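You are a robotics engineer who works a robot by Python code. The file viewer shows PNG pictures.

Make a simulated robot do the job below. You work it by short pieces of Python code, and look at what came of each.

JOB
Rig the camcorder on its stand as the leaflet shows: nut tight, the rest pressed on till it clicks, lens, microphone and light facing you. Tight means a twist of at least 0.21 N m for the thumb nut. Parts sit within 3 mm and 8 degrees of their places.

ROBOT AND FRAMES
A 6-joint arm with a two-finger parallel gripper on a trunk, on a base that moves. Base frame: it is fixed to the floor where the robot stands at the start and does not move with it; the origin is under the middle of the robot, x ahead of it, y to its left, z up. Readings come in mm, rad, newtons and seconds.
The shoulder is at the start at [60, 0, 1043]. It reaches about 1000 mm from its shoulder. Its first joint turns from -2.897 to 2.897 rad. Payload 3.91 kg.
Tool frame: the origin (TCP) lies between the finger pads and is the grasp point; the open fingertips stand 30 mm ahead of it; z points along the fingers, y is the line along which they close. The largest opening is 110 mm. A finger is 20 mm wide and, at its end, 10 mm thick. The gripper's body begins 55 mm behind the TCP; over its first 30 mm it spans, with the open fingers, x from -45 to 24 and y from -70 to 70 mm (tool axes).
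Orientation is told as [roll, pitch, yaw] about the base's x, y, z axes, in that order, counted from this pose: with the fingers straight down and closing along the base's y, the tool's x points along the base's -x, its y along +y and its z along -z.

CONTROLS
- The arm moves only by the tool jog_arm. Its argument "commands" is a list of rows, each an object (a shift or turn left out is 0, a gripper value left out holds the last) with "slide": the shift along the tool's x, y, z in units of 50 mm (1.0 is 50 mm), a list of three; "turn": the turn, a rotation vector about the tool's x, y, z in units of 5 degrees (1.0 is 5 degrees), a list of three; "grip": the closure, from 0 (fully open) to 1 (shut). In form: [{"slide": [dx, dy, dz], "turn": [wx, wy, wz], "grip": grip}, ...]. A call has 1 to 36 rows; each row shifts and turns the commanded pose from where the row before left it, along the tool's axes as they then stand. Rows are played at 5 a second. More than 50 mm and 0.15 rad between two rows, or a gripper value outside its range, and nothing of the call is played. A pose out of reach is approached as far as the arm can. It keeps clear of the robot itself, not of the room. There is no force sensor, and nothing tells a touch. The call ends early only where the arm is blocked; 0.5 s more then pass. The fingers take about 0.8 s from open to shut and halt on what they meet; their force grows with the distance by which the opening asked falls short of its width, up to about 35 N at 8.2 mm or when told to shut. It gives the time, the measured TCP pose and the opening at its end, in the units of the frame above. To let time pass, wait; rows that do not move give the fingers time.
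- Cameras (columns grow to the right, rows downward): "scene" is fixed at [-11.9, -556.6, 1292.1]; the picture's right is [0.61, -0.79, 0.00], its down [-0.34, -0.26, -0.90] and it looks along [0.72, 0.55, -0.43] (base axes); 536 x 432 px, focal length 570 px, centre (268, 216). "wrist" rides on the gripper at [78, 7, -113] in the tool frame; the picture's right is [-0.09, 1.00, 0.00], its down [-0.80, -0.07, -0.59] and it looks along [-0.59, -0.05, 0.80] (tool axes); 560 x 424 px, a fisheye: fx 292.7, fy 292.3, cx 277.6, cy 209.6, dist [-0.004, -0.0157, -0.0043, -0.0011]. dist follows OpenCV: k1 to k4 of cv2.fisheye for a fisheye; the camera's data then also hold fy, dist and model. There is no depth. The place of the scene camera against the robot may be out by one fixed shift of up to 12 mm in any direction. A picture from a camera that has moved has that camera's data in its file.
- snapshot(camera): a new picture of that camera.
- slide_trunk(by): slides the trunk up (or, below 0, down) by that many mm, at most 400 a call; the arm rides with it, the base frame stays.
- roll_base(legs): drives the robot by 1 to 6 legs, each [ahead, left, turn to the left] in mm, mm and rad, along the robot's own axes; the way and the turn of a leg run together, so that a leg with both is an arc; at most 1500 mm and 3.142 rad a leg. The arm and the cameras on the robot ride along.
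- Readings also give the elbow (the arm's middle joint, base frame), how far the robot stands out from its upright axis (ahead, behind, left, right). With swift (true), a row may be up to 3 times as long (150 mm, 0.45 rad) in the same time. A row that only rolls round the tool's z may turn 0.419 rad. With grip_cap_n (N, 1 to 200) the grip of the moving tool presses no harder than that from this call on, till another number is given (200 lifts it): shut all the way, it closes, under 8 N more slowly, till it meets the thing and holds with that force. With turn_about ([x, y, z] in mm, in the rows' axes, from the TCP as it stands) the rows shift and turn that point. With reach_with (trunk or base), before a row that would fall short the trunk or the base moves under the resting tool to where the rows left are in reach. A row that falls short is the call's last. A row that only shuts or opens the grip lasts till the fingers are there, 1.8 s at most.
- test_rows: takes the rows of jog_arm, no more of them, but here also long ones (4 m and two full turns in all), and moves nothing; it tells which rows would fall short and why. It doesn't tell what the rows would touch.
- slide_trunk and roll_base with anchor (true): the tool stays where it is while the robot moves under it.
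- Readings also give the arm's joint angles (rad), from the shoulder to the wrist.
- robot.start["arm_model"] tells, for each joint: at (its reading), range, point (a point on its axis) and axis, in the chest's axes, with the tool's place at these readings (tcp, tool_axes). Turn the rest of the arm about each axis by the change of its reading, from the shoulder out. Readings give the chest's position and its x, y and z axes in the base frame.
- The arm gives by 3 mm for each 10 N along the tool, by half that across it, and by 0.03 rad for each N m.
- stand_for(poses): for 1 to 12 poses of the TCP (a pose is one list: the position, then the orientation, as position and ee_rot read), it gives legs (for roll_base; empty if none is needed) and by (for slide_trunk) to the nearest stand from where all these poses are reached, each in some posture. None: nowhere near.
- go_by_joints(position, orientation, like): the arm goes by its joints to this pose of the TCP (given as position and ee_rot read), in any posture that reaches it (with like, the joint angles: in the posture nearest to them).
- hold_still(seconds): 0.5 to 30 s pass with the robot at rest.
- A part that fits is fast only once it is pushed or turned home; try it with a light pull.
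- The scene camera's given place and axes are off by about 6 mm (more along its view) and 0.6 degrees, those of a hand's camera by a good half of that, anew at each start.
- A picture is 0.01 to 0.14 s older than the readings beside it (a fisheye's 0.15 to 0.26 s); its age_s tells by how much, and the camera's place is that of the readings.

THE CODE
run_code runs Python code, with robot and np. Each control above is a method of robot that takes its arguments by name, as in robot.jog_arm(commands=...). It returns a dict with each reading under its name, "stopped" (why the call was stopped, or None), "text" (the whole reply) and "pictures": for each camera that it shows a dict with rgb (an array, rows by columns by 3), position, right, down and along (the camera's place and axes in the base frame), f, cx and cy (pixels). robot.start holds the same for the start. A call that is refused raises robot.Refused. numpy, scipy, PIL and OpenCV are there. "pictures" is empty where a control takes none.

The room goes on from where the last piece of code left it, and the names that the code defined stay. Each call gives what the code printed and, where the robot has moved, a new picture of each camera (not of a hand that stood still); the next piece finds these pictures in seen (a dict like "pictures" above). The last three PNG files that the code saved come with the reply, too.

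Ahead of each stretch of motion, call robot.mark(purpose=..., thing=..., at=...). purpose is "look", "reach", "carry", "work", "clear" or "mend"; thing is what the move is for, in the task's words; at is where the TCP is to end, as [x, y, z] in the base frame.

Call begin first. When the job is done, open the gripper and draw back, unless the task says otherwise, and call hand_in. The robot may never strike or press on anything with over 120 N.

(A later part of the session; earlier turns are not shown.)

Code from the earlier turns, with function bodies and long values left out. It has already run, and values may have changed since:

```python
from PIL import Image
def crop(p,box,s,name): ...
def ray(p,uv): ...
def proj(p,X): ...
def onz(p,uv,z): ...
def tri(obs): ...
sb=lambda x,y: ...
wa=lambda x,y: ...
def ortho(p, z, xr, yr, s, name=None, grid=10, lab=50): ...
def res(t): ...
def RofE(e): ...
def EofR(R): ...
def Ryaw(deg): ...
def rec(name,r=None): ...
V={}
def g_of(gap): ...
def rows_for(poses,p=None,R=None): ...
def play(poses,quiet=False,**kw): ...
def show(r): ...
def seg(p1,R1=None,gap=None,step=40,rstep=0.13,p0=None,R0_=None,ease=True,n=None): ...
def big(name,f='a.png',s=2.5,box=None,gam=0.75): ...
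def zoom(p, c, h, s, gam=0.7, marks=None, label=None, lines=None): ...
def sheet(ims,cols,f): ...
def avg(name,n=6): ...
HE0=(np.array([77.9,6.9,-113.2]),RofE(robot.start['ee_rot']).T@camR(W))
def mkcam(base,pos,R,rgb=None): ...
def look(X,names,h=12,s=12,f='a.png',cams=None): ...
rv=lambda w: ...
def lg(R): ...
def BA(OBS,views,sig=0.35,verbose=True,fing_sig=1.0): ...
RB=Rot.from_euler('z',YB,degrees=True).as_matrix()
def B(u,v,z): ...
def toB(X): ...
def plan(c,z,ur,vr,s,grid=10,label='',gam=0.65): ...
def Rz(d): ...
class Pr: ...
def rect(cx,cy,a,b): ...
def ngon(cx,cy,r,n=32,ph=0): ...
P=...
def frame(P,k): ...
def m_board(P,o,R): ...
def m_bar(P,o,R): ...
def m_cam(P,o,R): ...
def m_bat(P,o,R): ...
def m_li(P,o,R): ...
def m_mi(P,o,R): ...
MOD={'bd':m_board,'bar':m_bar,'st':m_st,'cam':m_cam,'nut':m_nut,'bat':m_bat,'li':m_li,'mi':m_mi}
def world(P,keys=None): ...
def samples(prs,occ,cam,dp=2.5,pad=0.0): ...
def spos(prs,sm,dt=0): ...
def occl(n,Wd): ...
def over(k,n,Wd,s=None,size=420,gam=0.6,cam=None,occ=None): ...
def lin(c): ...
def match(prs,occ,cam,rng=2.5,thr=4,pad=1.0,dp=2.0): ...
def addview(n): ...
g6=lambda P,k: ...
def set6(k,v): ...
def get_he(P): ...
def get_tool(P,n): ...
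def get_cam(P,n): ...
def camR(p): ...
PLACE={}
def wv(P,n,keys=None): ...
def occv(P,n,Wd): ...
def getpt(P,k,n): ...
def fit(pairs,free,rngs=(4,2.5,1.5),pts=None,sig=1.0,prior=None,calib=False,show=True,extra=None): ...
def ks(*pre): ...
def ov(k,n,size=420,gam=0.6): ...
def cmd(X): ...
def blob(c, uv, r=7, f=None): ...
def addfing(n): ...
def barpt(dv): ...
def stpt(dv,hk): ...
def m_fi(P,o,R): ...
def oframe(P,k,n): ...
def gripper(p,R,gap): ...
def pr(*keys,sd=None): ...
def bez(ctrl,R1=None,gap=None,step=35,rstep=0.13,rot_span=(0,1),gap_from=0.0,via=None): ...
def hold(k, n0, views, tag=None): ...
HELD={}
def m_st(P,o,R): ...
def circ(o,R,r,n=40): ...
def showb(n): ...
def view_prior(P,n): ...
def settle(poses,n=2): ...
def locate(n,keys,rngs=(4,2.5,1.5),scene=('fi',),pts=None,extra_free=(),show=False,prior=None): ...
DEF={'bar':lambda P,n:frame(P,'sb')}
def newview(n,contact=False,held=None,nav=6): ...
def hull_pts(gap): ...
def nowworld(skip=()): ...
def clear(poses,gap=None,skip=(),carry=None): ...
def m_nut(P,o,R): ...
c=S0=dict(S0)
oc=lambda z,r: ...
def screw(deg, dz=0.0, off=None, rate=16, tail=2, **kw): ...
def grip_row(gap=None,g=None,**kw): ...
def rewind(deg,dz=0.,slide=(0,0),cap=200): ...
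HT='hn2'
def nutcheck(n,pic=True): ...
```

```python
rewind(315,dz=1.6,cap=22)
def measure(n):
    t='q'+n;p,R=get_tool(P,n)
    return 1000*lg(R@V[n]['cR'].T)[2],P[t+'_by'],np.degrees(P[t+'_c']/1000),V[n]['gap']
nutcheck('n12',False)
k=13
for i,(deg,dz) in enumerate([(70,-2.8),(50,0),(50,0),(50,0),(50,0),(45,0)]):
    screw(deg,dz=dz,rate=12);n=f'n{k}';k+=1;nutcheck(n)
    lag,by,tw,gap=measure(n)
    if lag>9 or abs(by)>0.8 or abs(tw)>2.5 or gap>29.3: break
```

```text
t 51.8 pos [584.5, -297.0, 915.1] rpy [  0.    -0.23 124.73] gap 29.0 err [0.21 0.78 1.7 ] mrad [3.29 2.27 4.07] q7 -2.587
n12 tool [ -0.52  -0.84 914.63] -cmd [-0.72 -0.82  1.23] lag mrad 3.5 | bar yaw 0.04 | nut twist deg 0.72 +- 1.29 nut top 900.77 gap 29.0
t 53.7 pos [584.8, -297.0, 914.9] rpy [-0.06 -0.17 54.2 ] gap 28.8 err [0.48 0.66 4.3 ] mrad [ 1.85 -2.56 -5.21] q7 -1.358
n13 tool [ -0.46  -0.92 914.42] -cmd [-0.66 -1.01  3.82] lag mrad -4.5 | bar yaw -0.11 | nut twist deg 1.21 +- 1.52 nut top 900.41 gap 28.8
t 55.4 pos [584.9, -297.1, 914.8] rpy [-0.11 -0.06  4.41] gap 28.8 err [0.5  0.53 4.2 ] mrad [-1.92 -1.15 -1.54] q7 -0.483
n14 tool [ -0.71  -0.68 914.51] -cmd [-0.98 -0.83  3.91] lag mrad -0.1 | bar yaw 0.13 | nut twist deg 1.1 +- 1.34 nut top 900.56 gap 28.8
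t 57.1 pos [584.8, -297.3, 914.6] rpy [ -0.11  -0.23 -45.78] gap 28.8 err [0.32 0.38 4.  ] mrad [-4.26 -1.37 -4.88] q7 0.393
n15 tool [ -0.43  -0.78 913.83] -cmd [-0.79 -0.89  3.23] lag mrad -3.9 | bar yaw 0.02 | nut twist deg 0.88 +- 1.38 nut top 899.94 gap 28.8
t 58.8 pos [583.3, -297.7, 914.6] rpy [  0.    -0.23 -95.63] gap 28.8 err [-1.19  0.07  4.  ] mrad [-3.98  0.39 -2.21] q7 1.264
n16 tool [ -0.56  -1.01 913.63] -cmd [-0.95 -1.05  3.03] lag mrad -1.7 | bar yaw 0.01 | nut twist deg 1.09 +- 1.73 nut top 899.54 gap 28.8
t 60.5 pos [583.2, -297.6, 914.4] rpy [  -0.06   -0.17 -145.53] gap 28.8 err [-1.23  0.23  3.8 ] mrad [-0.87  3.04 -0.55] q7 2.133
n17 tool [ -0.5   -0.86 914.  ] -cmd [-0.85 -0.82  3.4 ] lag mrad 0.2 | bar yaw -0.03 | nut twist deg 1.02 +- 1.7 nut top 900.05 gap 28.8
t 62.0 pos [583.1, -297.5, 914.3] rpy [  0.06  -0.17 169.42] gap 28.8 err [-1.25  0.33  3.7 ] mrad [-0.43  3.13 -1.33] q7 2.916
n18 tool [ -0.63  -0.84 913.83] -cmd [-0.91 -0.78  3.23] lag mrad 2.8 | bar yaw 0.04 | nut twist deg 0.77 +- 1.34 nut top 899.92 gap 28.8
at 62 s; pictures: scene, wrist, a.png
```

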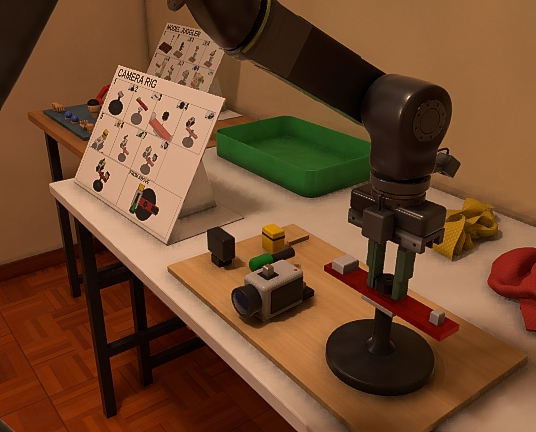

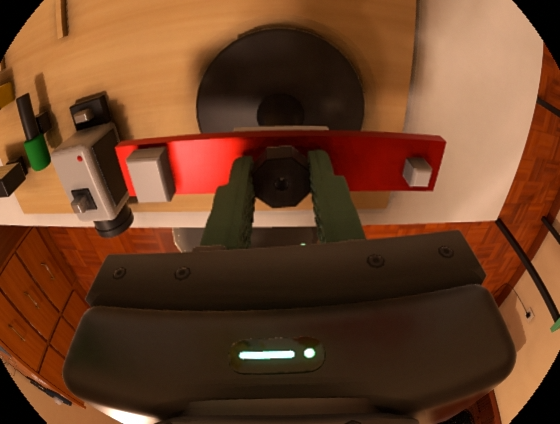

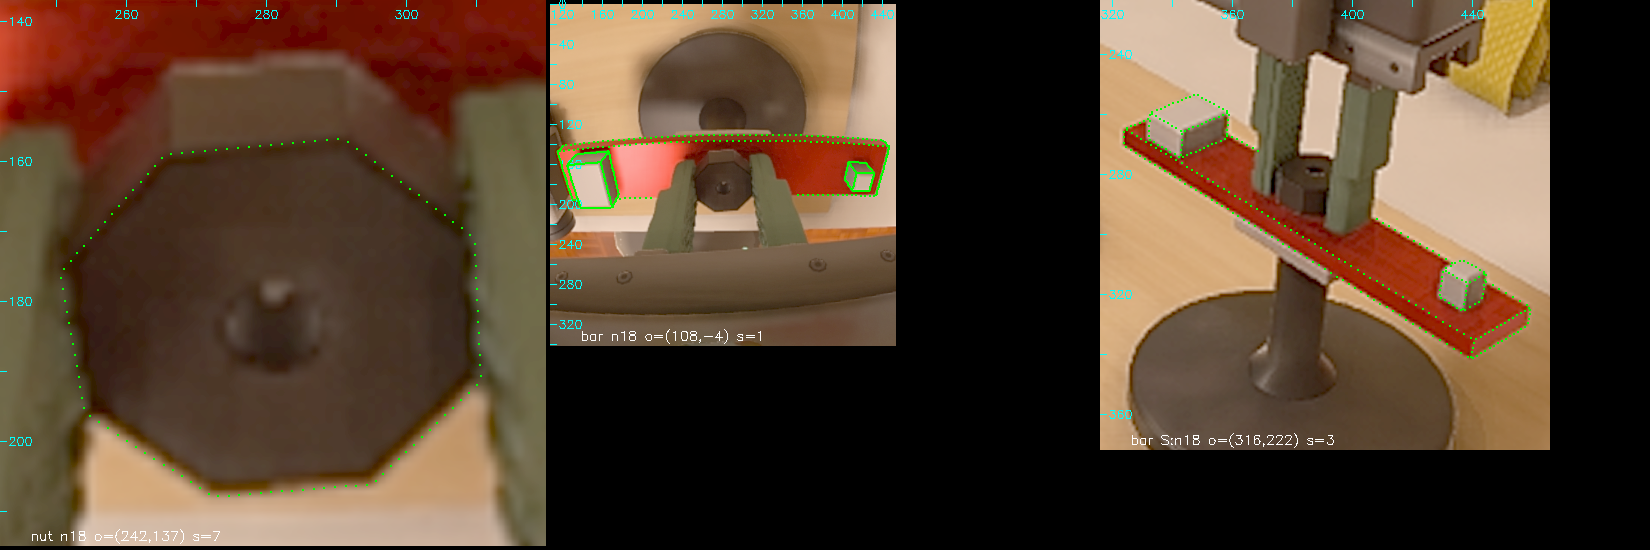

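```python
rewind(315,dz=2.0,cap=22)
nutcheck('n19',False)
k=20
for i,(deg,dz) in enumerate([(70,-2.8),(50,0),(50,0),(50,0),(50,0),(45,0)]):
    screw(deg,dz=dz,rate=12);n=f'n{k}';k+=1;nutcheck(n)
    lag,by,tw,gap=measure(n)
    if lag>9 or abs(by)>0.8 or abs(tw-0.9)>2 or gap>29.3: break
```

```text
t 67.3 pos [583.1, -297.3, 914.8] rpy [ -0.17   0.   124.79] gap 29.4 err [-1.19  0.48  2.2 ] mrad [ 1.71 -2.47  5.07] q7 -2.588
n19 tool [ -0.9   -1.26 914.34] -cmd [-1.11 -1.23  1.74] lag mrad 4.6 | bar yaw -0.01 | nut twist deg -2.78 +- 1.45 nut top 900.09 gap 29.4
t 69.3 pos [583.4, -297.2, 914.6] rpy [-0.17  0.06 54.37] gap 29.0 err [-0.92  0.46  4.8 ] mrad [-2.56 -1.86 -2.2 ] q7 -1.358
n20 tool [ -0.45  -0.88 913.82] -cmd [-0.65 -0.98  4.02] lag mrad -1.1 | bar yaw -0.06 | nut twist deg 1.36 +- 1.52 nut top 899.45 gap 29.0
t 71.0 pos [583.6, -297.4, 914.5] rpy [-0.17  0.    4.47] gap 29.0 err [-0.8   0.23  4.7 ] mrad [-2.99 -0.23 -0.54] q7 -0.483
n21 tool [ -0.68  -0.68 914.06] -cmd [-0.96 -0.82  4.26] lag mrad 0.5 | bar yaw 0.13 | nut twist deg 2.12 +- 1.42 nut top 899.79 gap 29.0
t 72.7 pos [583.6, -297.6, 914.3] rpy [ -0.17   0.   -45.49] gap 29.0 err [-0.88  0.08  4.5 ] mrad [-2.1   2.14  0.12] q7 0.389
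n22 tool [ -0.49  -0.82 913.66] -cmd [-0.85 -0.94  3.86] lag mrad 0.3 | bar yaw 0.06 | nut twist deg 1.43 +- 1.45 nut top 899.41 gap 29.0
t 74.4 pos [583.4, -297.8, 914.2] rpy [ -0.29   0.   -95.45] gap 29.0 err [-1.09 -0.03  4.4 ] mrad [0.48 4.98 0.79] q7 1.258
n23 tool [ -0.44  -1.   913.21] -cmd [-0.83 -1.03  3.41] lag mrad -0.2 | bar yaw -0.03 | nut twist deg 0.82 +- 1.96 nut top 898.73 gap 29.0
t 76.1 pos [583.0, -298.6, 913.1] rpy [  -0.17    0.   -145.65] gap 29.0 err [-1.43 -0.77  3.3 ] mrad [ 2.47  1.7  -2.55] q7 2.131
n24 tool [ -0.55  -0.94 913.42] -cmd [-0.91 -0.9   3.62] lag mrad -0.4 | bar yaw -0.12 | nut twist deg 1.28 +- 1.63 nut top 899.04 gap 29.0
t 77.6 pos [582.9, -298.4, 913.0] rpy [ -0.23   0.11 169.31] gap 29.0 err [-1.45 -0.57  3.2 ] mrad [ 3.56 -2.7  -3.33] q7 2.916
n25 tool [ -0.63  -0.93 913.42] -cmd [-0.91 -0.86  3.62] lag mrad 0.6 | bar yaw 0.04 | nut twist deg 1.36 +- 1.38 nut top 899.16 gap 29.0
at 78 s; pictures: scene, wrist, a.png
```

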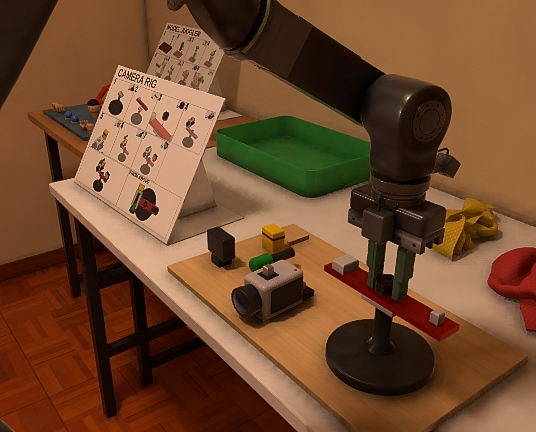

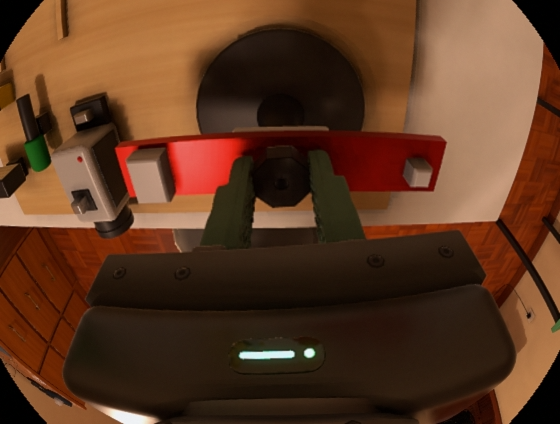

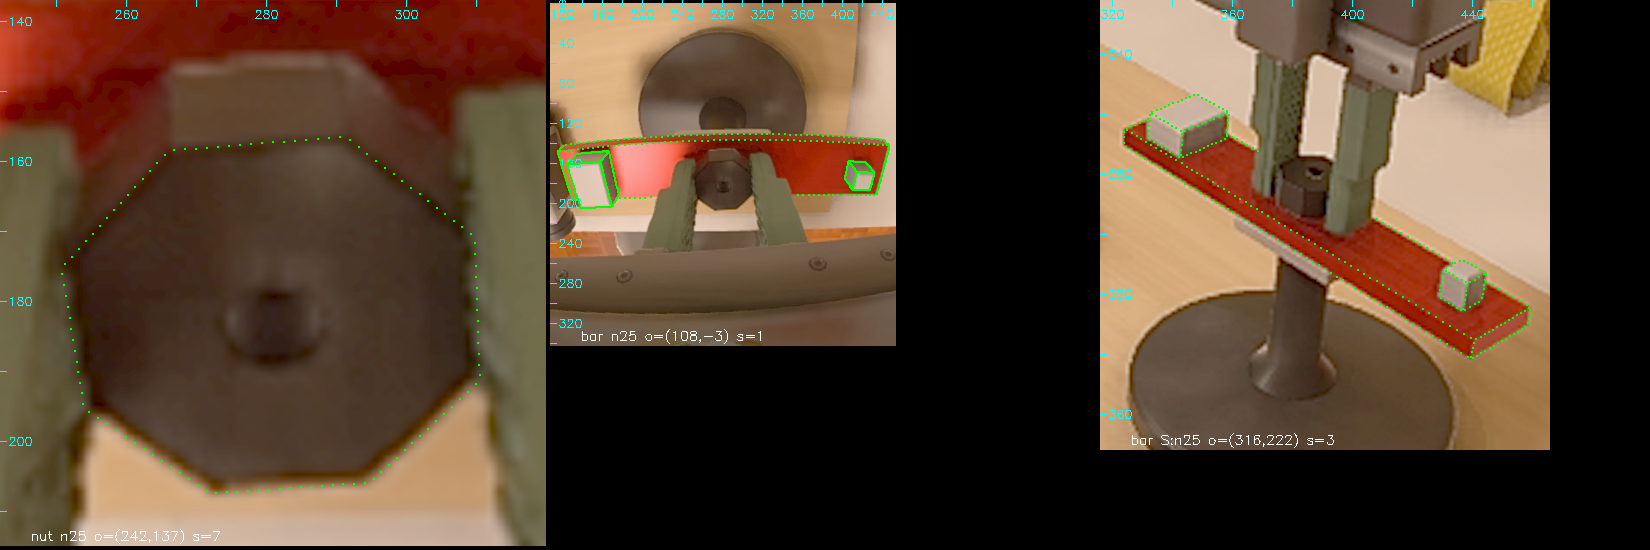

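```python
def m_nut2(P,o,R): return [Pr(ngon(0,0,P['nut_r'],8,22.5),-P['nut_h'],0,o,R,skip=())]
MOD['nut']=m_nut2;P['nut_h']=13.5
def onstud(n):
    t='z'+n;P[t+'_z']=oframe(P,'nut',n)[0][2];P[t+'_yaw']=np.degrees(lg(RB.T@oframe(P,'nut',n)[1])[2])
    PLACE['nut',n]=lambda P,m:(B(P['sn_u'],P['sn_v'],P[t+'_z']),RB@Rz(P[t+'_yaw']));return [t+'_z',t+'_yaw']
vs=['n5','n6','n7','n10','n11','n14','n18','n21','n25']
fr=sum([onstud(n) for n in vs],[])
for n in vs: PLACE['bar',n]=DEF['bar']
sd=fit([(k,n) for n in vs for k in ('nut','bar','st','bd')]+[(k,'S:'+n) for n in vs for k in ('nut','fi','bar')],fr+ks(*['v'+n for n in vs])+['sn_u','sn_v','nut_h','nut_r','sb_z'],rngs=(2,1.5),show=False)
pr(*[f for f in fr if f.endswith('_z')],'sn_u','sn_v','nut_h','nut_r','sb_z',sd=sd)
sheet([zoom(V[n]['S'],(387,285),(20,18),14,gam=.45,label=n) for n in ('n6','n14','n21','n11','n18','n25')],3,'a.png')
sheet([zoom(V[n]['W'],(281,176),(36,36),8,gam=.4,label=n) for n in ('n7','n11','n18','n25')],2,'b.png')
```

```text
zn5_z=902.37(0.26) zn6_z=901.92(0.23) zn7_z=901.56(0.22) zn10_z=900.72(0.28) zn11_z=900.68(0.22) zn14_z=900.22(0.23) zn18_z=899.74(0.22) zn21_z=899.37(0.22) zn25_z=898.86(0.22) sn_u=-0.61(0.08) sn_v=-0.75(0.07) nut_h=13.91(0.26) nut_r=16.14(0.05) sb_z=879.63(0.06)
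at 78 s; pictures: a.png, b.png
```

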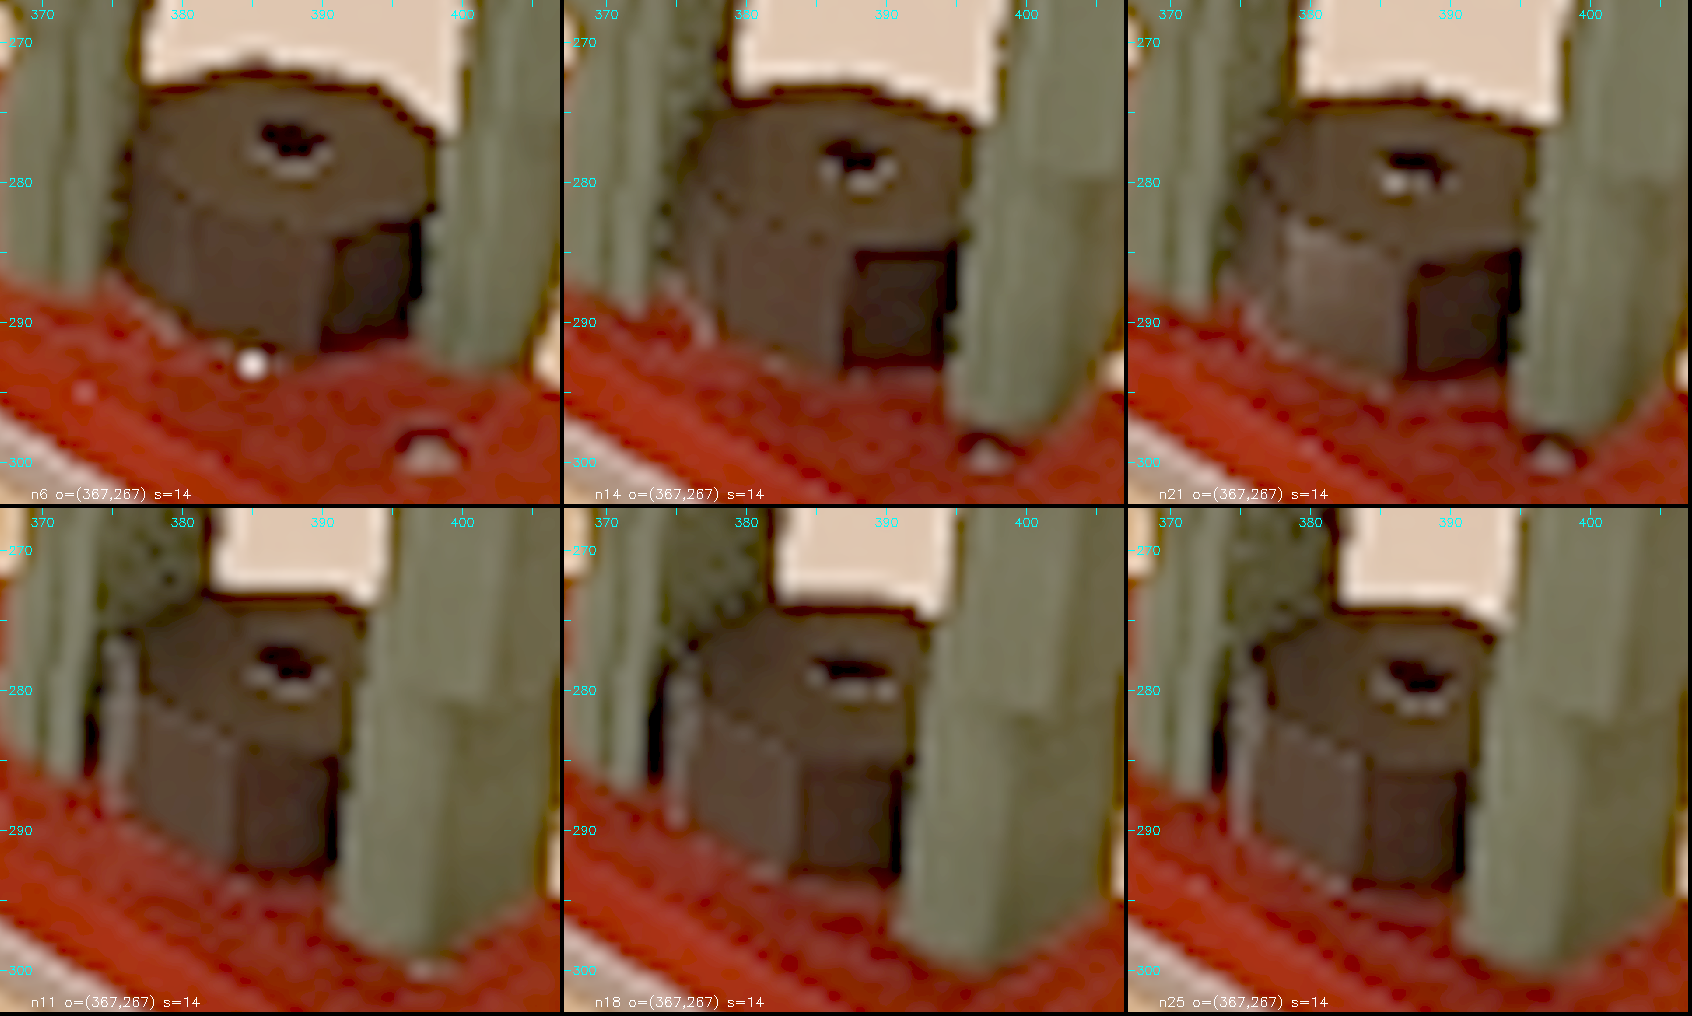

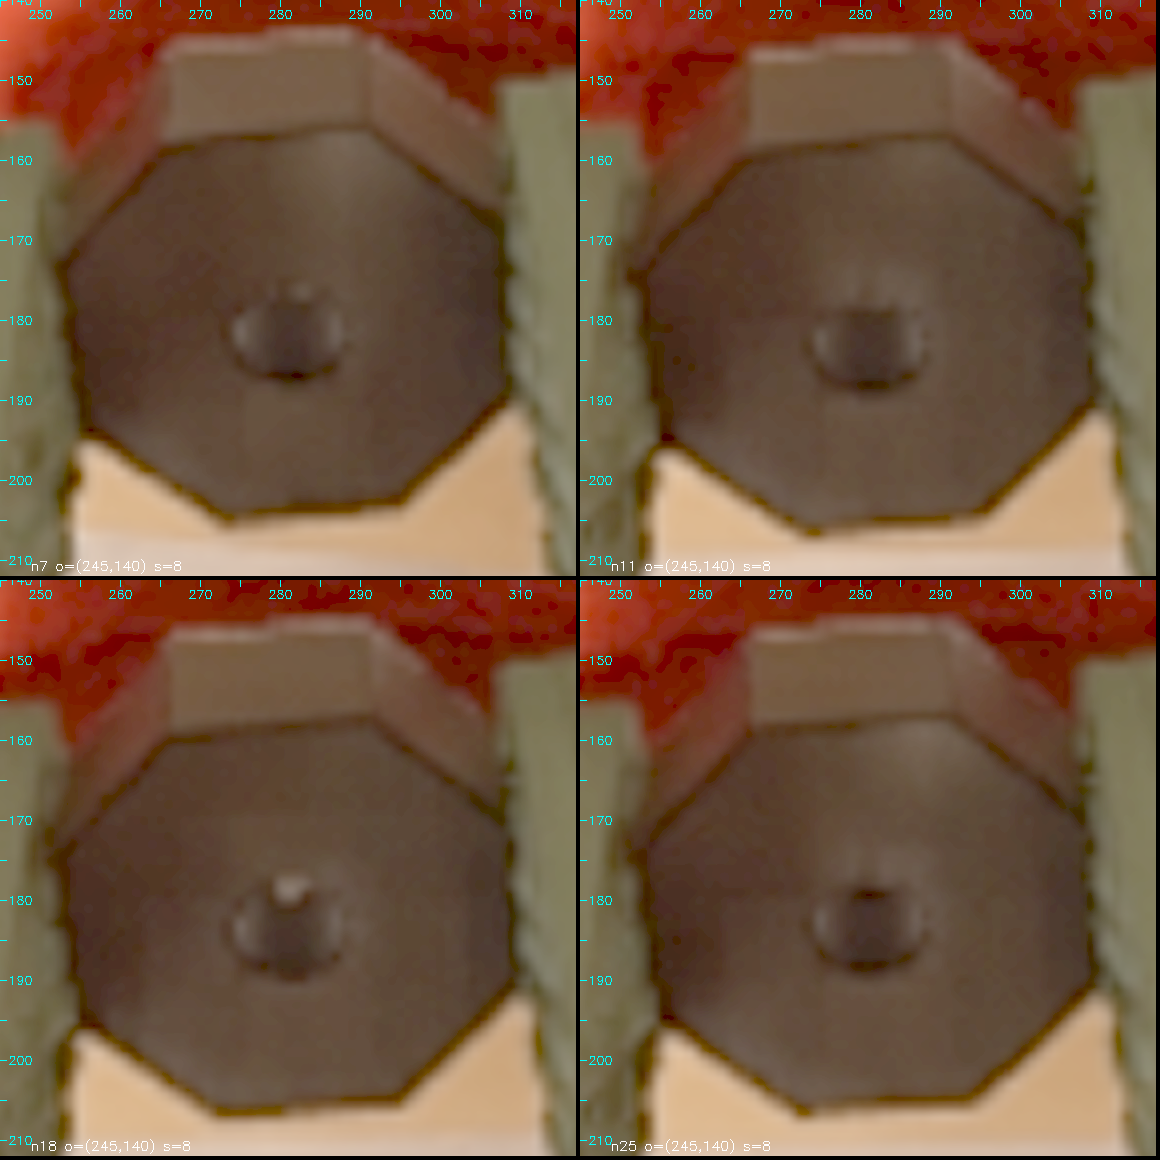

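```python
X=B(87,205,772)
ims=[]
for n in ('n3','n8','n12','n19','n10','n9'):
    c=get_cam(P,n);ims.append(zoom(c,proj(c,X),35,7,gam=.6,lines=[proj(c,circ(B(87,205,769.8),RB,15))],label=n))
sheet(ims,3,'a.png')
ims=[]
for n in ('S:b2','S:a1','a2','a3','a4','n1'):
    c=get_cam(P,n);h=22 if n!='n1' else 36;ims.append(zoom(c,proj(c,B(87,205,778)),h,480//(2*h),gam=.6,label=n))
sheet(ims,3,'b.png')
Image.fromarray(zoom(S0,(160,120),(22,26),20,gam=.8)).save('c.png')
```

```text
at 78 s; pictures: a.png, b.png, c.png
```

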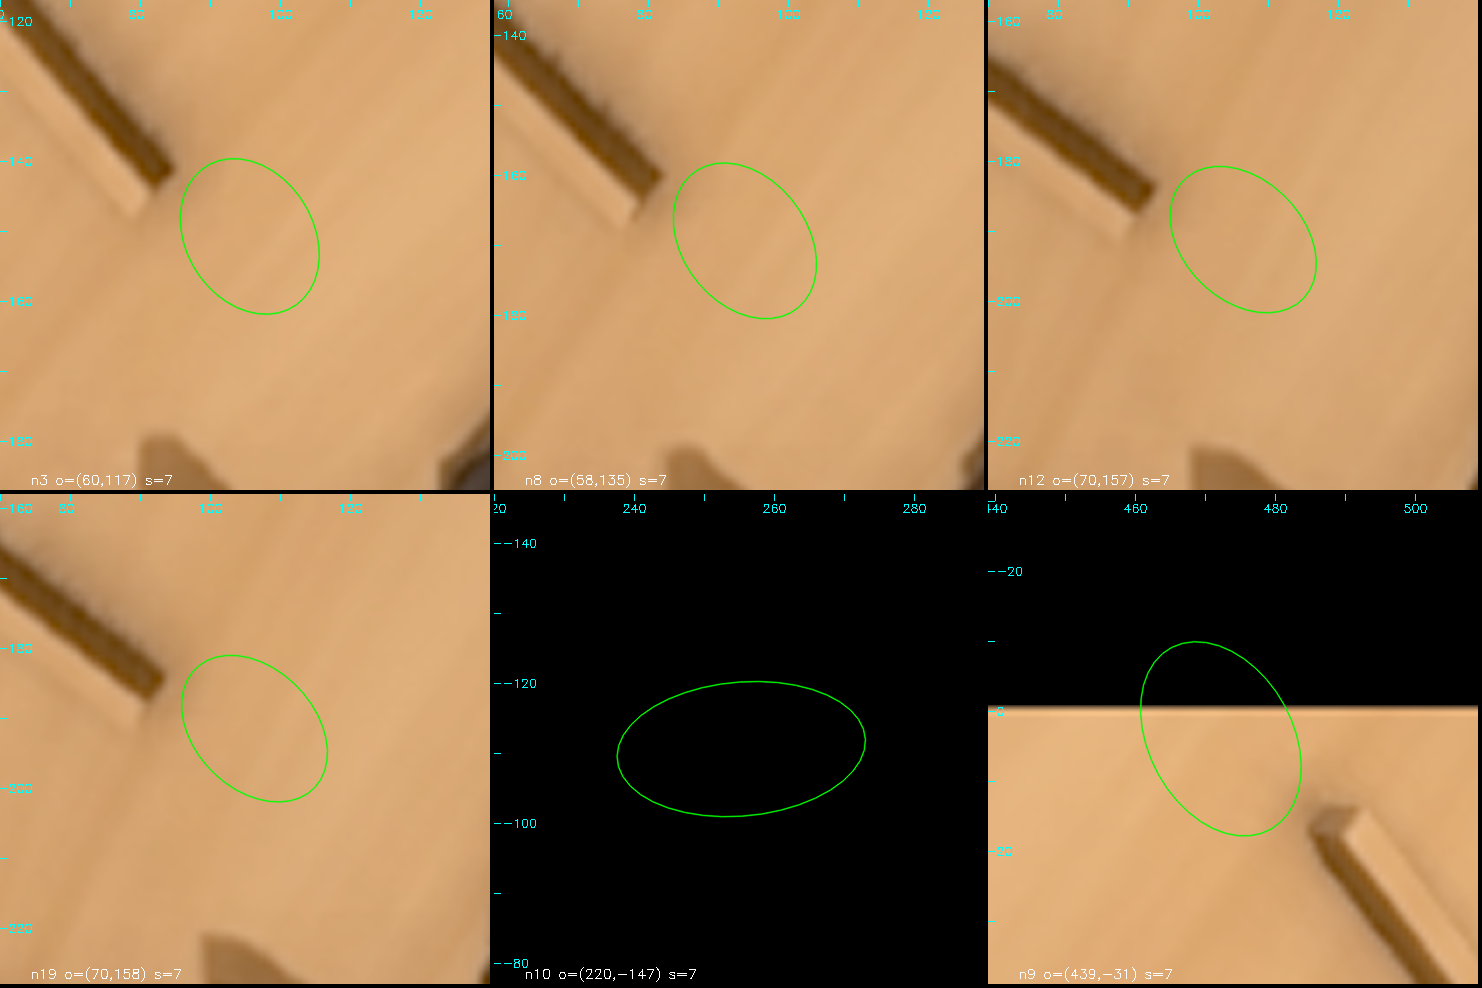

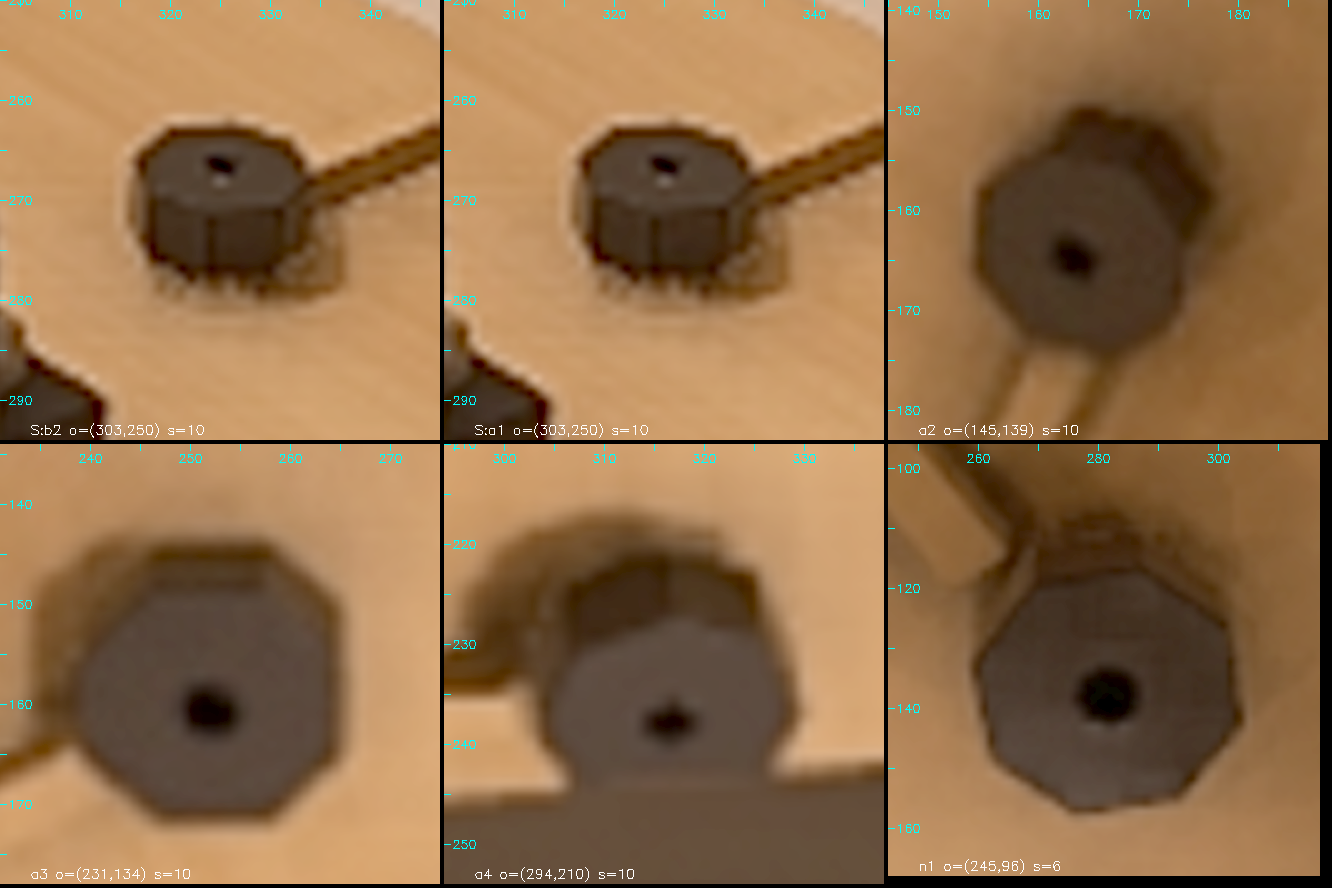

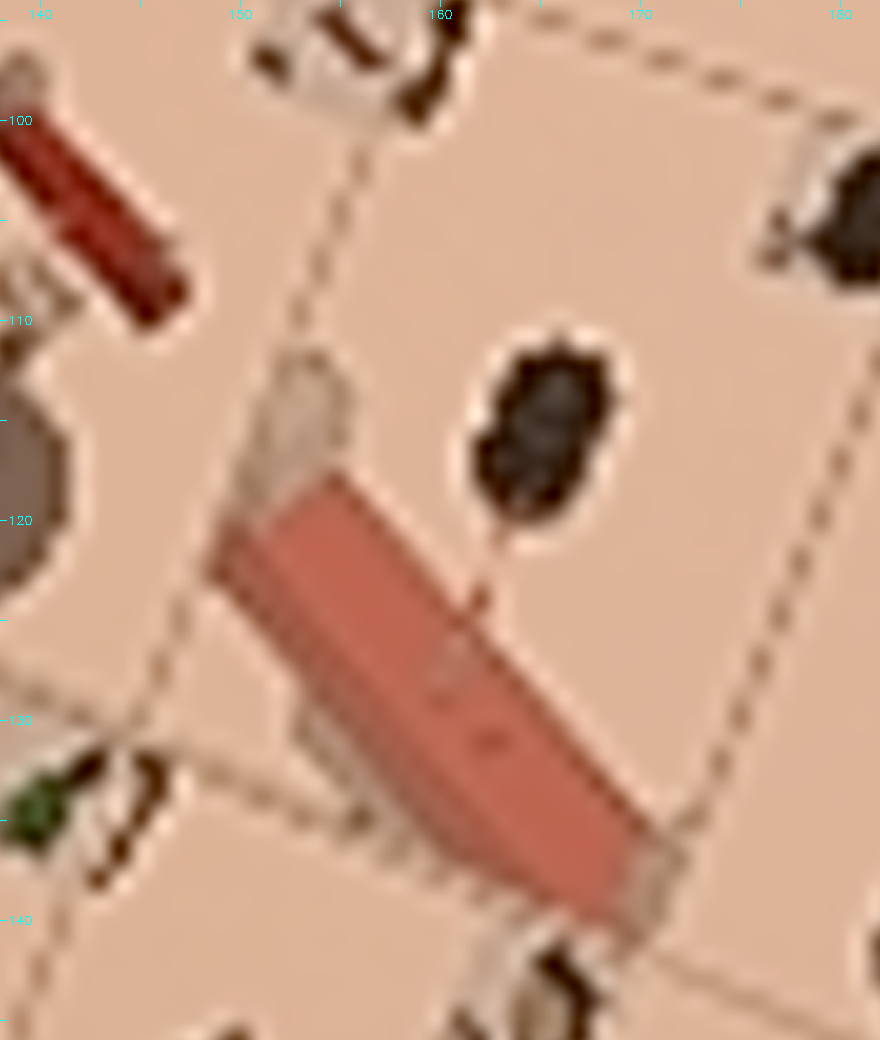

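```python
MOD['nut']=m_nut
rewind(315,dz=1.8,cap=22)
nutcheck('n26',False)
k=27
for i,(deg,dz) in enumerate([(70,-2.8),(50,0),(50,0),(50,0),(50,0),(45,0)]):
    screw(deg,dz=dz,rate=12);n=f'n{k}';k+=1;nutcheck(n)
    lag,by,tw,gap=measure(n)
    if lag>8 or abs(by)>0.8 or abs(tw-1)>2.2 or gap>29.4: break
```

```text
t 83.4 pos [583.2, -298.6, 913.0] rpy [ -0.23   0.17 124.68] gap 29.0 err [-1.09 -0.82  1.4 ] mrad [-0.2  -5.    3.07] q7 -2.588
n26 tool [ -0.29  -1.16 913.24] -cmd [-0.49 -1.14  1.64] lag mrad 4.6 | bar yaw 0.01 | nut twist deg 2.23 +- 1.34 nut top 899.53 gap 29.0
t 85.3 pos [583.0, -298.5, 912.7] rpy [-0.23  0.06 54.72] gap 28.8 err [-1.32 -0.84  3.9 ] mrad [-3.13 -2.68  3.8 ] q7 -1.361
n27 tool [ -0.67  -1.3  912.86] -cmd [-0.87 -1.4   4.06] lag mrad 3.3 | bar yaw -0.08 | nut twist deg 1.57 +- 1.71 nut top 899.03 gap 28.8
t 87.0 pos [583.0, -298.3, 912.6] rpy [-0.17 -0.06  4.58] gap 28.8 err [-1.4  -0.67  3.8 ] mrad [-2.91 -1.23  1.46] q7 -0.485
n28 tool [ -1.09  -0.94 912.97] -cmd [-1.36 -1.08  4.17] lag mrad 1.9 | bar yaw 0.11 | nut twist deg 2.04 +- 1.42 nut top 899.18 gap 28.8
t 88.7 pos [583.7, -298.0, 912.6] rpy [ -0.23   0.11 -45.03] gap 28.8 err [-0.78 -0.32  3.8 ] mrad [-1.39  4.25  8.13] q7 0.38
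n29 tool [ -0.8   -0.54 912.37] -cmd [-1.16 -0.66  3.57] lag mrad 9.7 | bar yaw -0.01 | nut twist deg 2.35 +- 1.47 nut top 898.68 gap 28.8
at 89 s; pictures: scene, wrist, a.png
```

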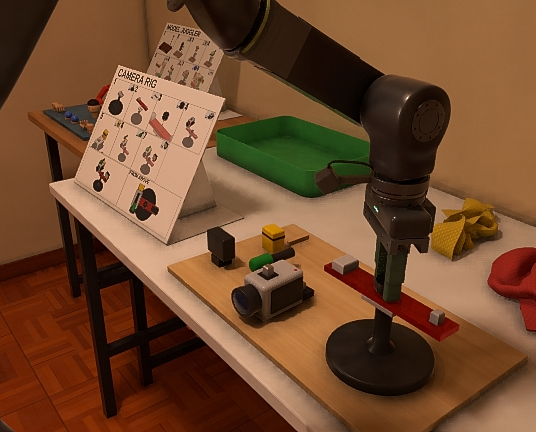

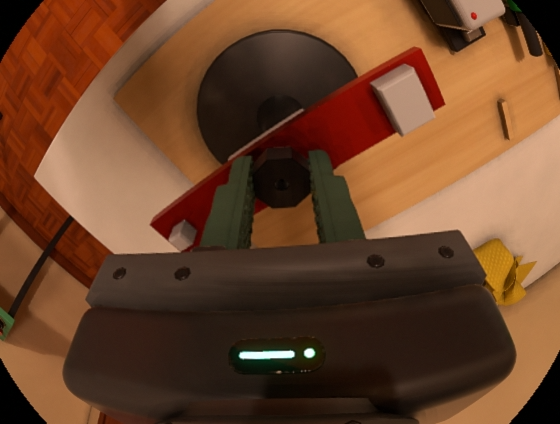

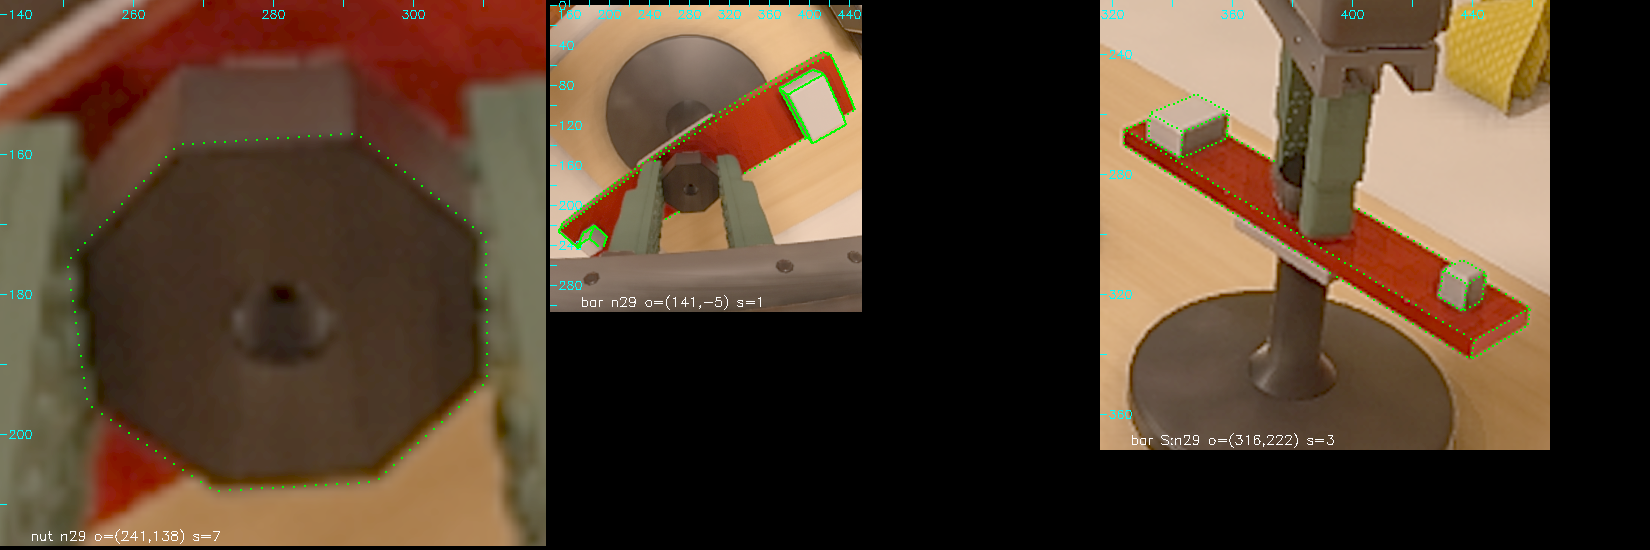

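```python
screw(10,rate=5);nutcheck('n30')
```

```text
t 89.6 pos [583.8, -297.9, 912.6] rpy [ -0.34   0.11 -54.77] gap 28.8 err [-0.69 -0.2   3.8 ] mrad [-1.79  6.07 12.66] q7 0.552
n30 tool [ -0.65  -0.43 912.17] -cmd [-1.02 -0.53  3.37] lag mrad 12.0 | bar yaw 0.02 | nut twist deg 1.79 +- 1.67 nut top 898.58 gap 28.8
at 90 s; pictures: scene, wrist, a.png
```

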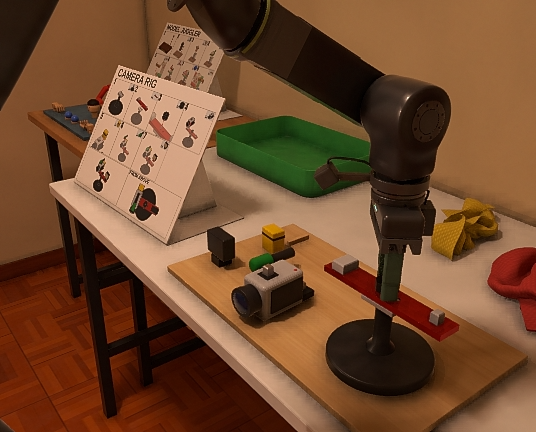

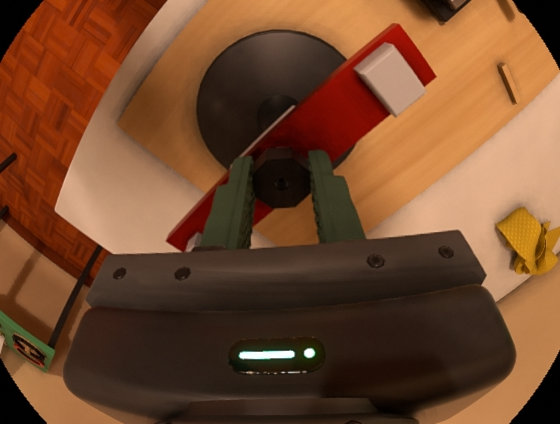

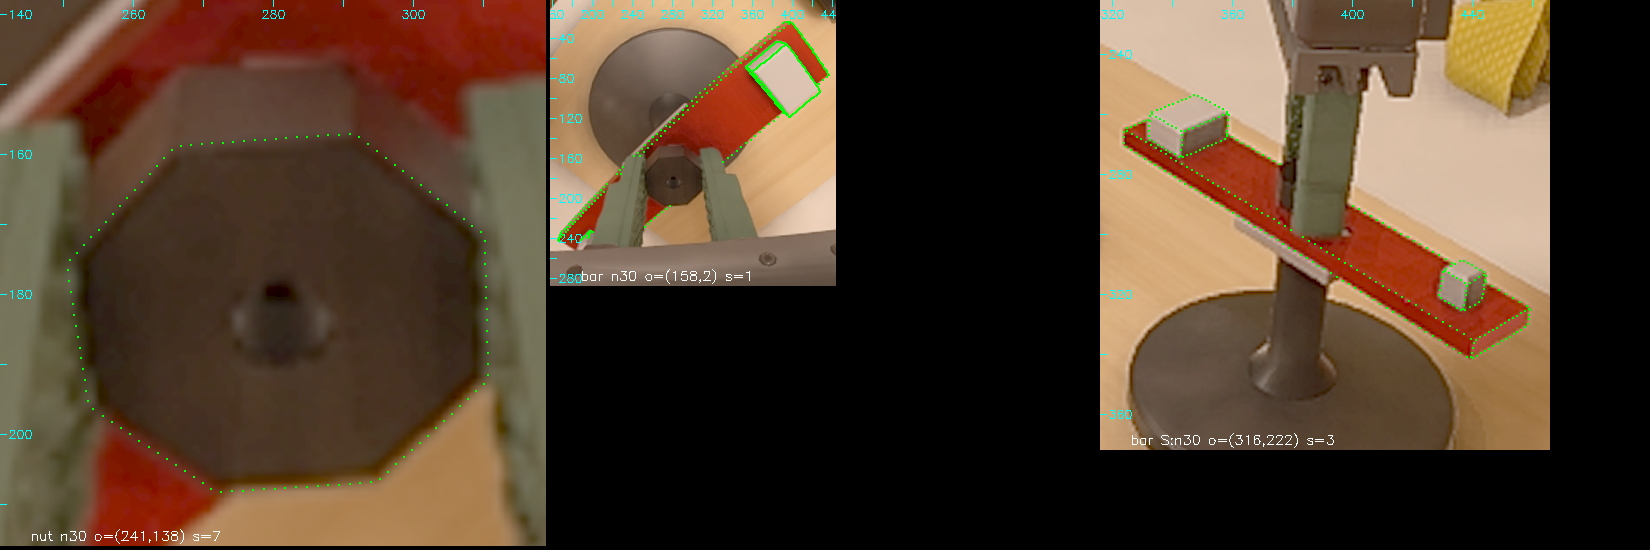

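```python
screw(8,rate=4);nutcheck('n31')
```

```text
t 90.5 pos [583.9, -298.0, 912.5] rpy [ -0.17   0.23 -62.85] gap 28.8 err [-0.59 -0.29  3.7 ] mrad [ 2.22  4.48 11.29] q7 0.689
n31 tool [ -0.51  -0.41 911.77] -cmd [-0.89 -0.5   2.97] lag mrad 10.5 | bar yaw -0.02 | nut twist deg 1.44 +- 1.68 nut top 898.18 gap 28.8
at 91 s; pictures: scene, wrist, a.png
```

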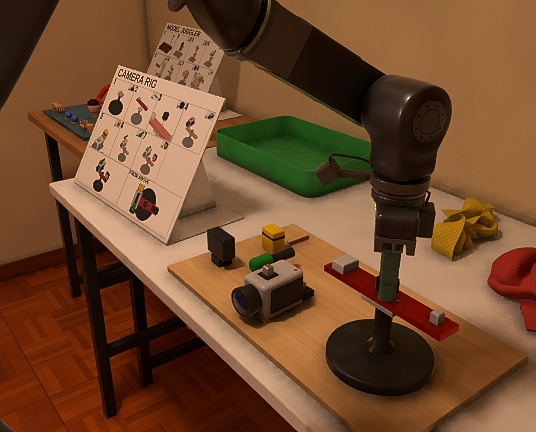

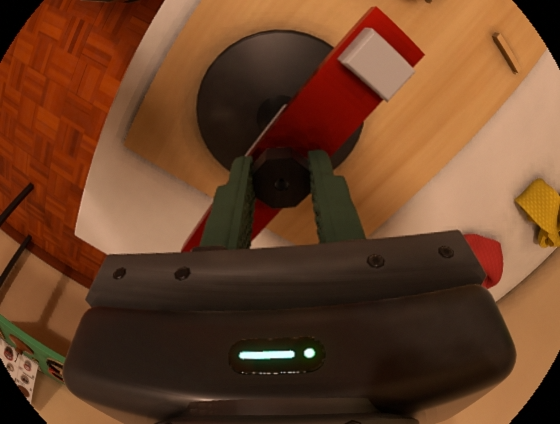

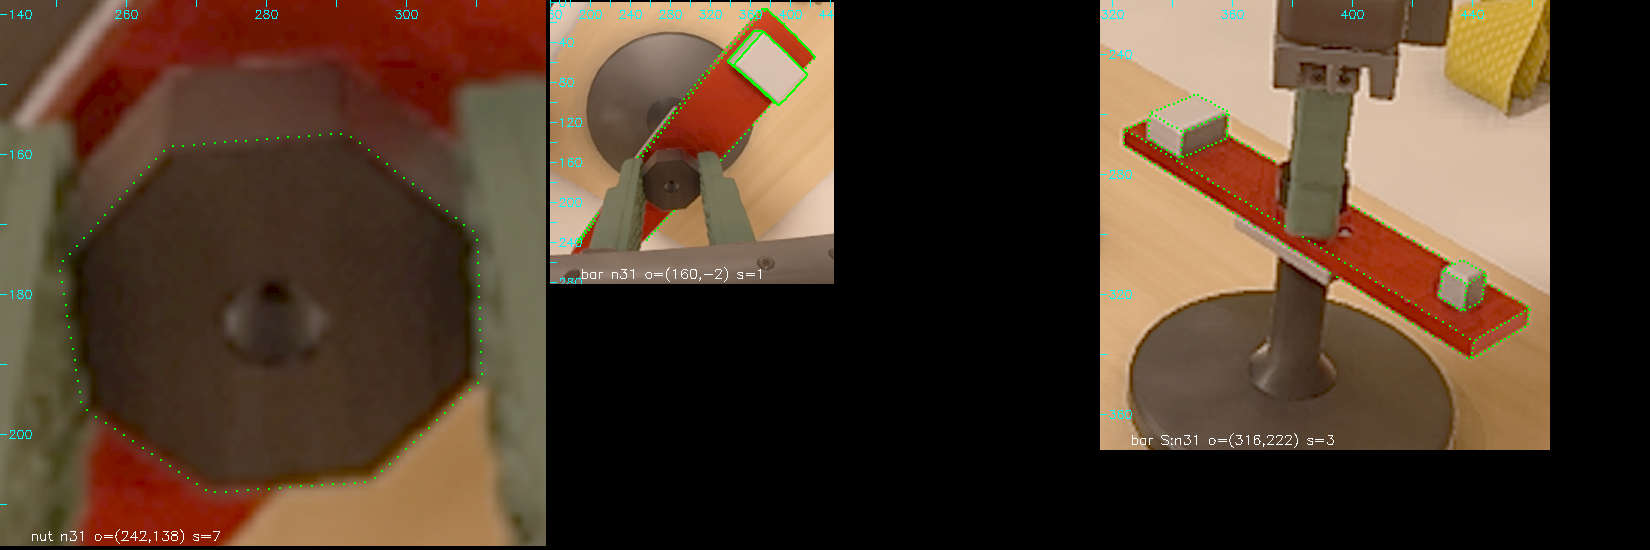

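```python
screw(12,rate=6);nutcheck('n32')
for n in ['n20','n21','n22','n23','n26','n27','n28','n29','n30','n31','n32']:
    e=V[n];print(n,round(1000*(-(e['q'][0]+e['q'][6])-EofR(e['cR'])[2]+np.pi)%(2000*np.pi)-1000*np.pi,1),round(1000*lg(e['R']@e['cR'].T)[2],1),round(1000*lg(e['Wr']@HE0[1].T@e['cR'].T)[2],1),np.round(measure(n),2),e['q'])
```

```text
t 91.4 pos [583.9, -298.1, 912.4] rpy [ -0.11   0.17 -74.48] gap 29.0 err [-0.59 -0.37  3.6 ] mrad [ 2.38  2.71 17.73] q7 0.894
n32 tool [ -0.3   -0.58 911.61] -cmd [-0.69 -0.65  2.81] lag mrad 17.1 | bar yaw -0.1 | nut twist deg 0.41 +- 1.64 nut top 897.9 gap 29.0
n20 -1.2 -2.2 -1.9 [-1.12 -0.06  1.36 29.  ] [ 0.41  0.92  0.    1.18 -0.    1.04 -1.36]
n21 -2.5 -0.5 -1.9 [-1.15  0.13  2.12 29.  ] [ 0.41  0.92  0.    1.18 -0.    1.04 -0.48]
n22 -1.9 0.1 -1.8 [ 0.27  0.06  1.43 29.  ] [ 0.41  0.92  0.    1.18 -0.    1.04  0.39]
n23 0.8 0.8 -1.7 [-0.18 -0.03  0.82 29.  ] [ 0.41  0.92  0.    1.17 -0.    1.05  1.26]
n26 5.1 3.1 3.4 [ 4.61  0.01  2.23 29.  ] [ 0.41  0.92  0.    1.18  0.    1.04 -2.59]
n27 1.8 3.8 -0.2 [ 3.27 -0.08  1.57 28.8 ] [ 0.41  0.92  0.    1.18 -0.    1.04 -1.36]
n28 -0.5 1.5 -1.1 [ 1.89  0.11  2.04 28.8 ] [ 0.41  0.92  0.    1.18 -0.    1.04 -0.48]
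n29 6.1 8.1 6.9 [ 9.73 -0.01  2.35 28.8 ] [ 0.41  0.92  0.    1.18 -0.    1.04  0.38]
n30 9.7 12.7 9.7 [12.02  0.02  1.79 28.8 ] [ 0.41  0.92  0.    1.18 -0.    1.05  0.55]
n31 11.3 11.3 7.8 [10.46 -0.02  1.44 28.8 ] [0.41 0.92 0.   1.17 0.   1.05 0.69]
n32 15.7 17.7 15.0 [17.1  -0.1   0.41 29.  ] [ 0.41  0.92  0.    1.18 -0.    1.04  0.89]
at 91 s; pictures: scene, wrist, a.png
```

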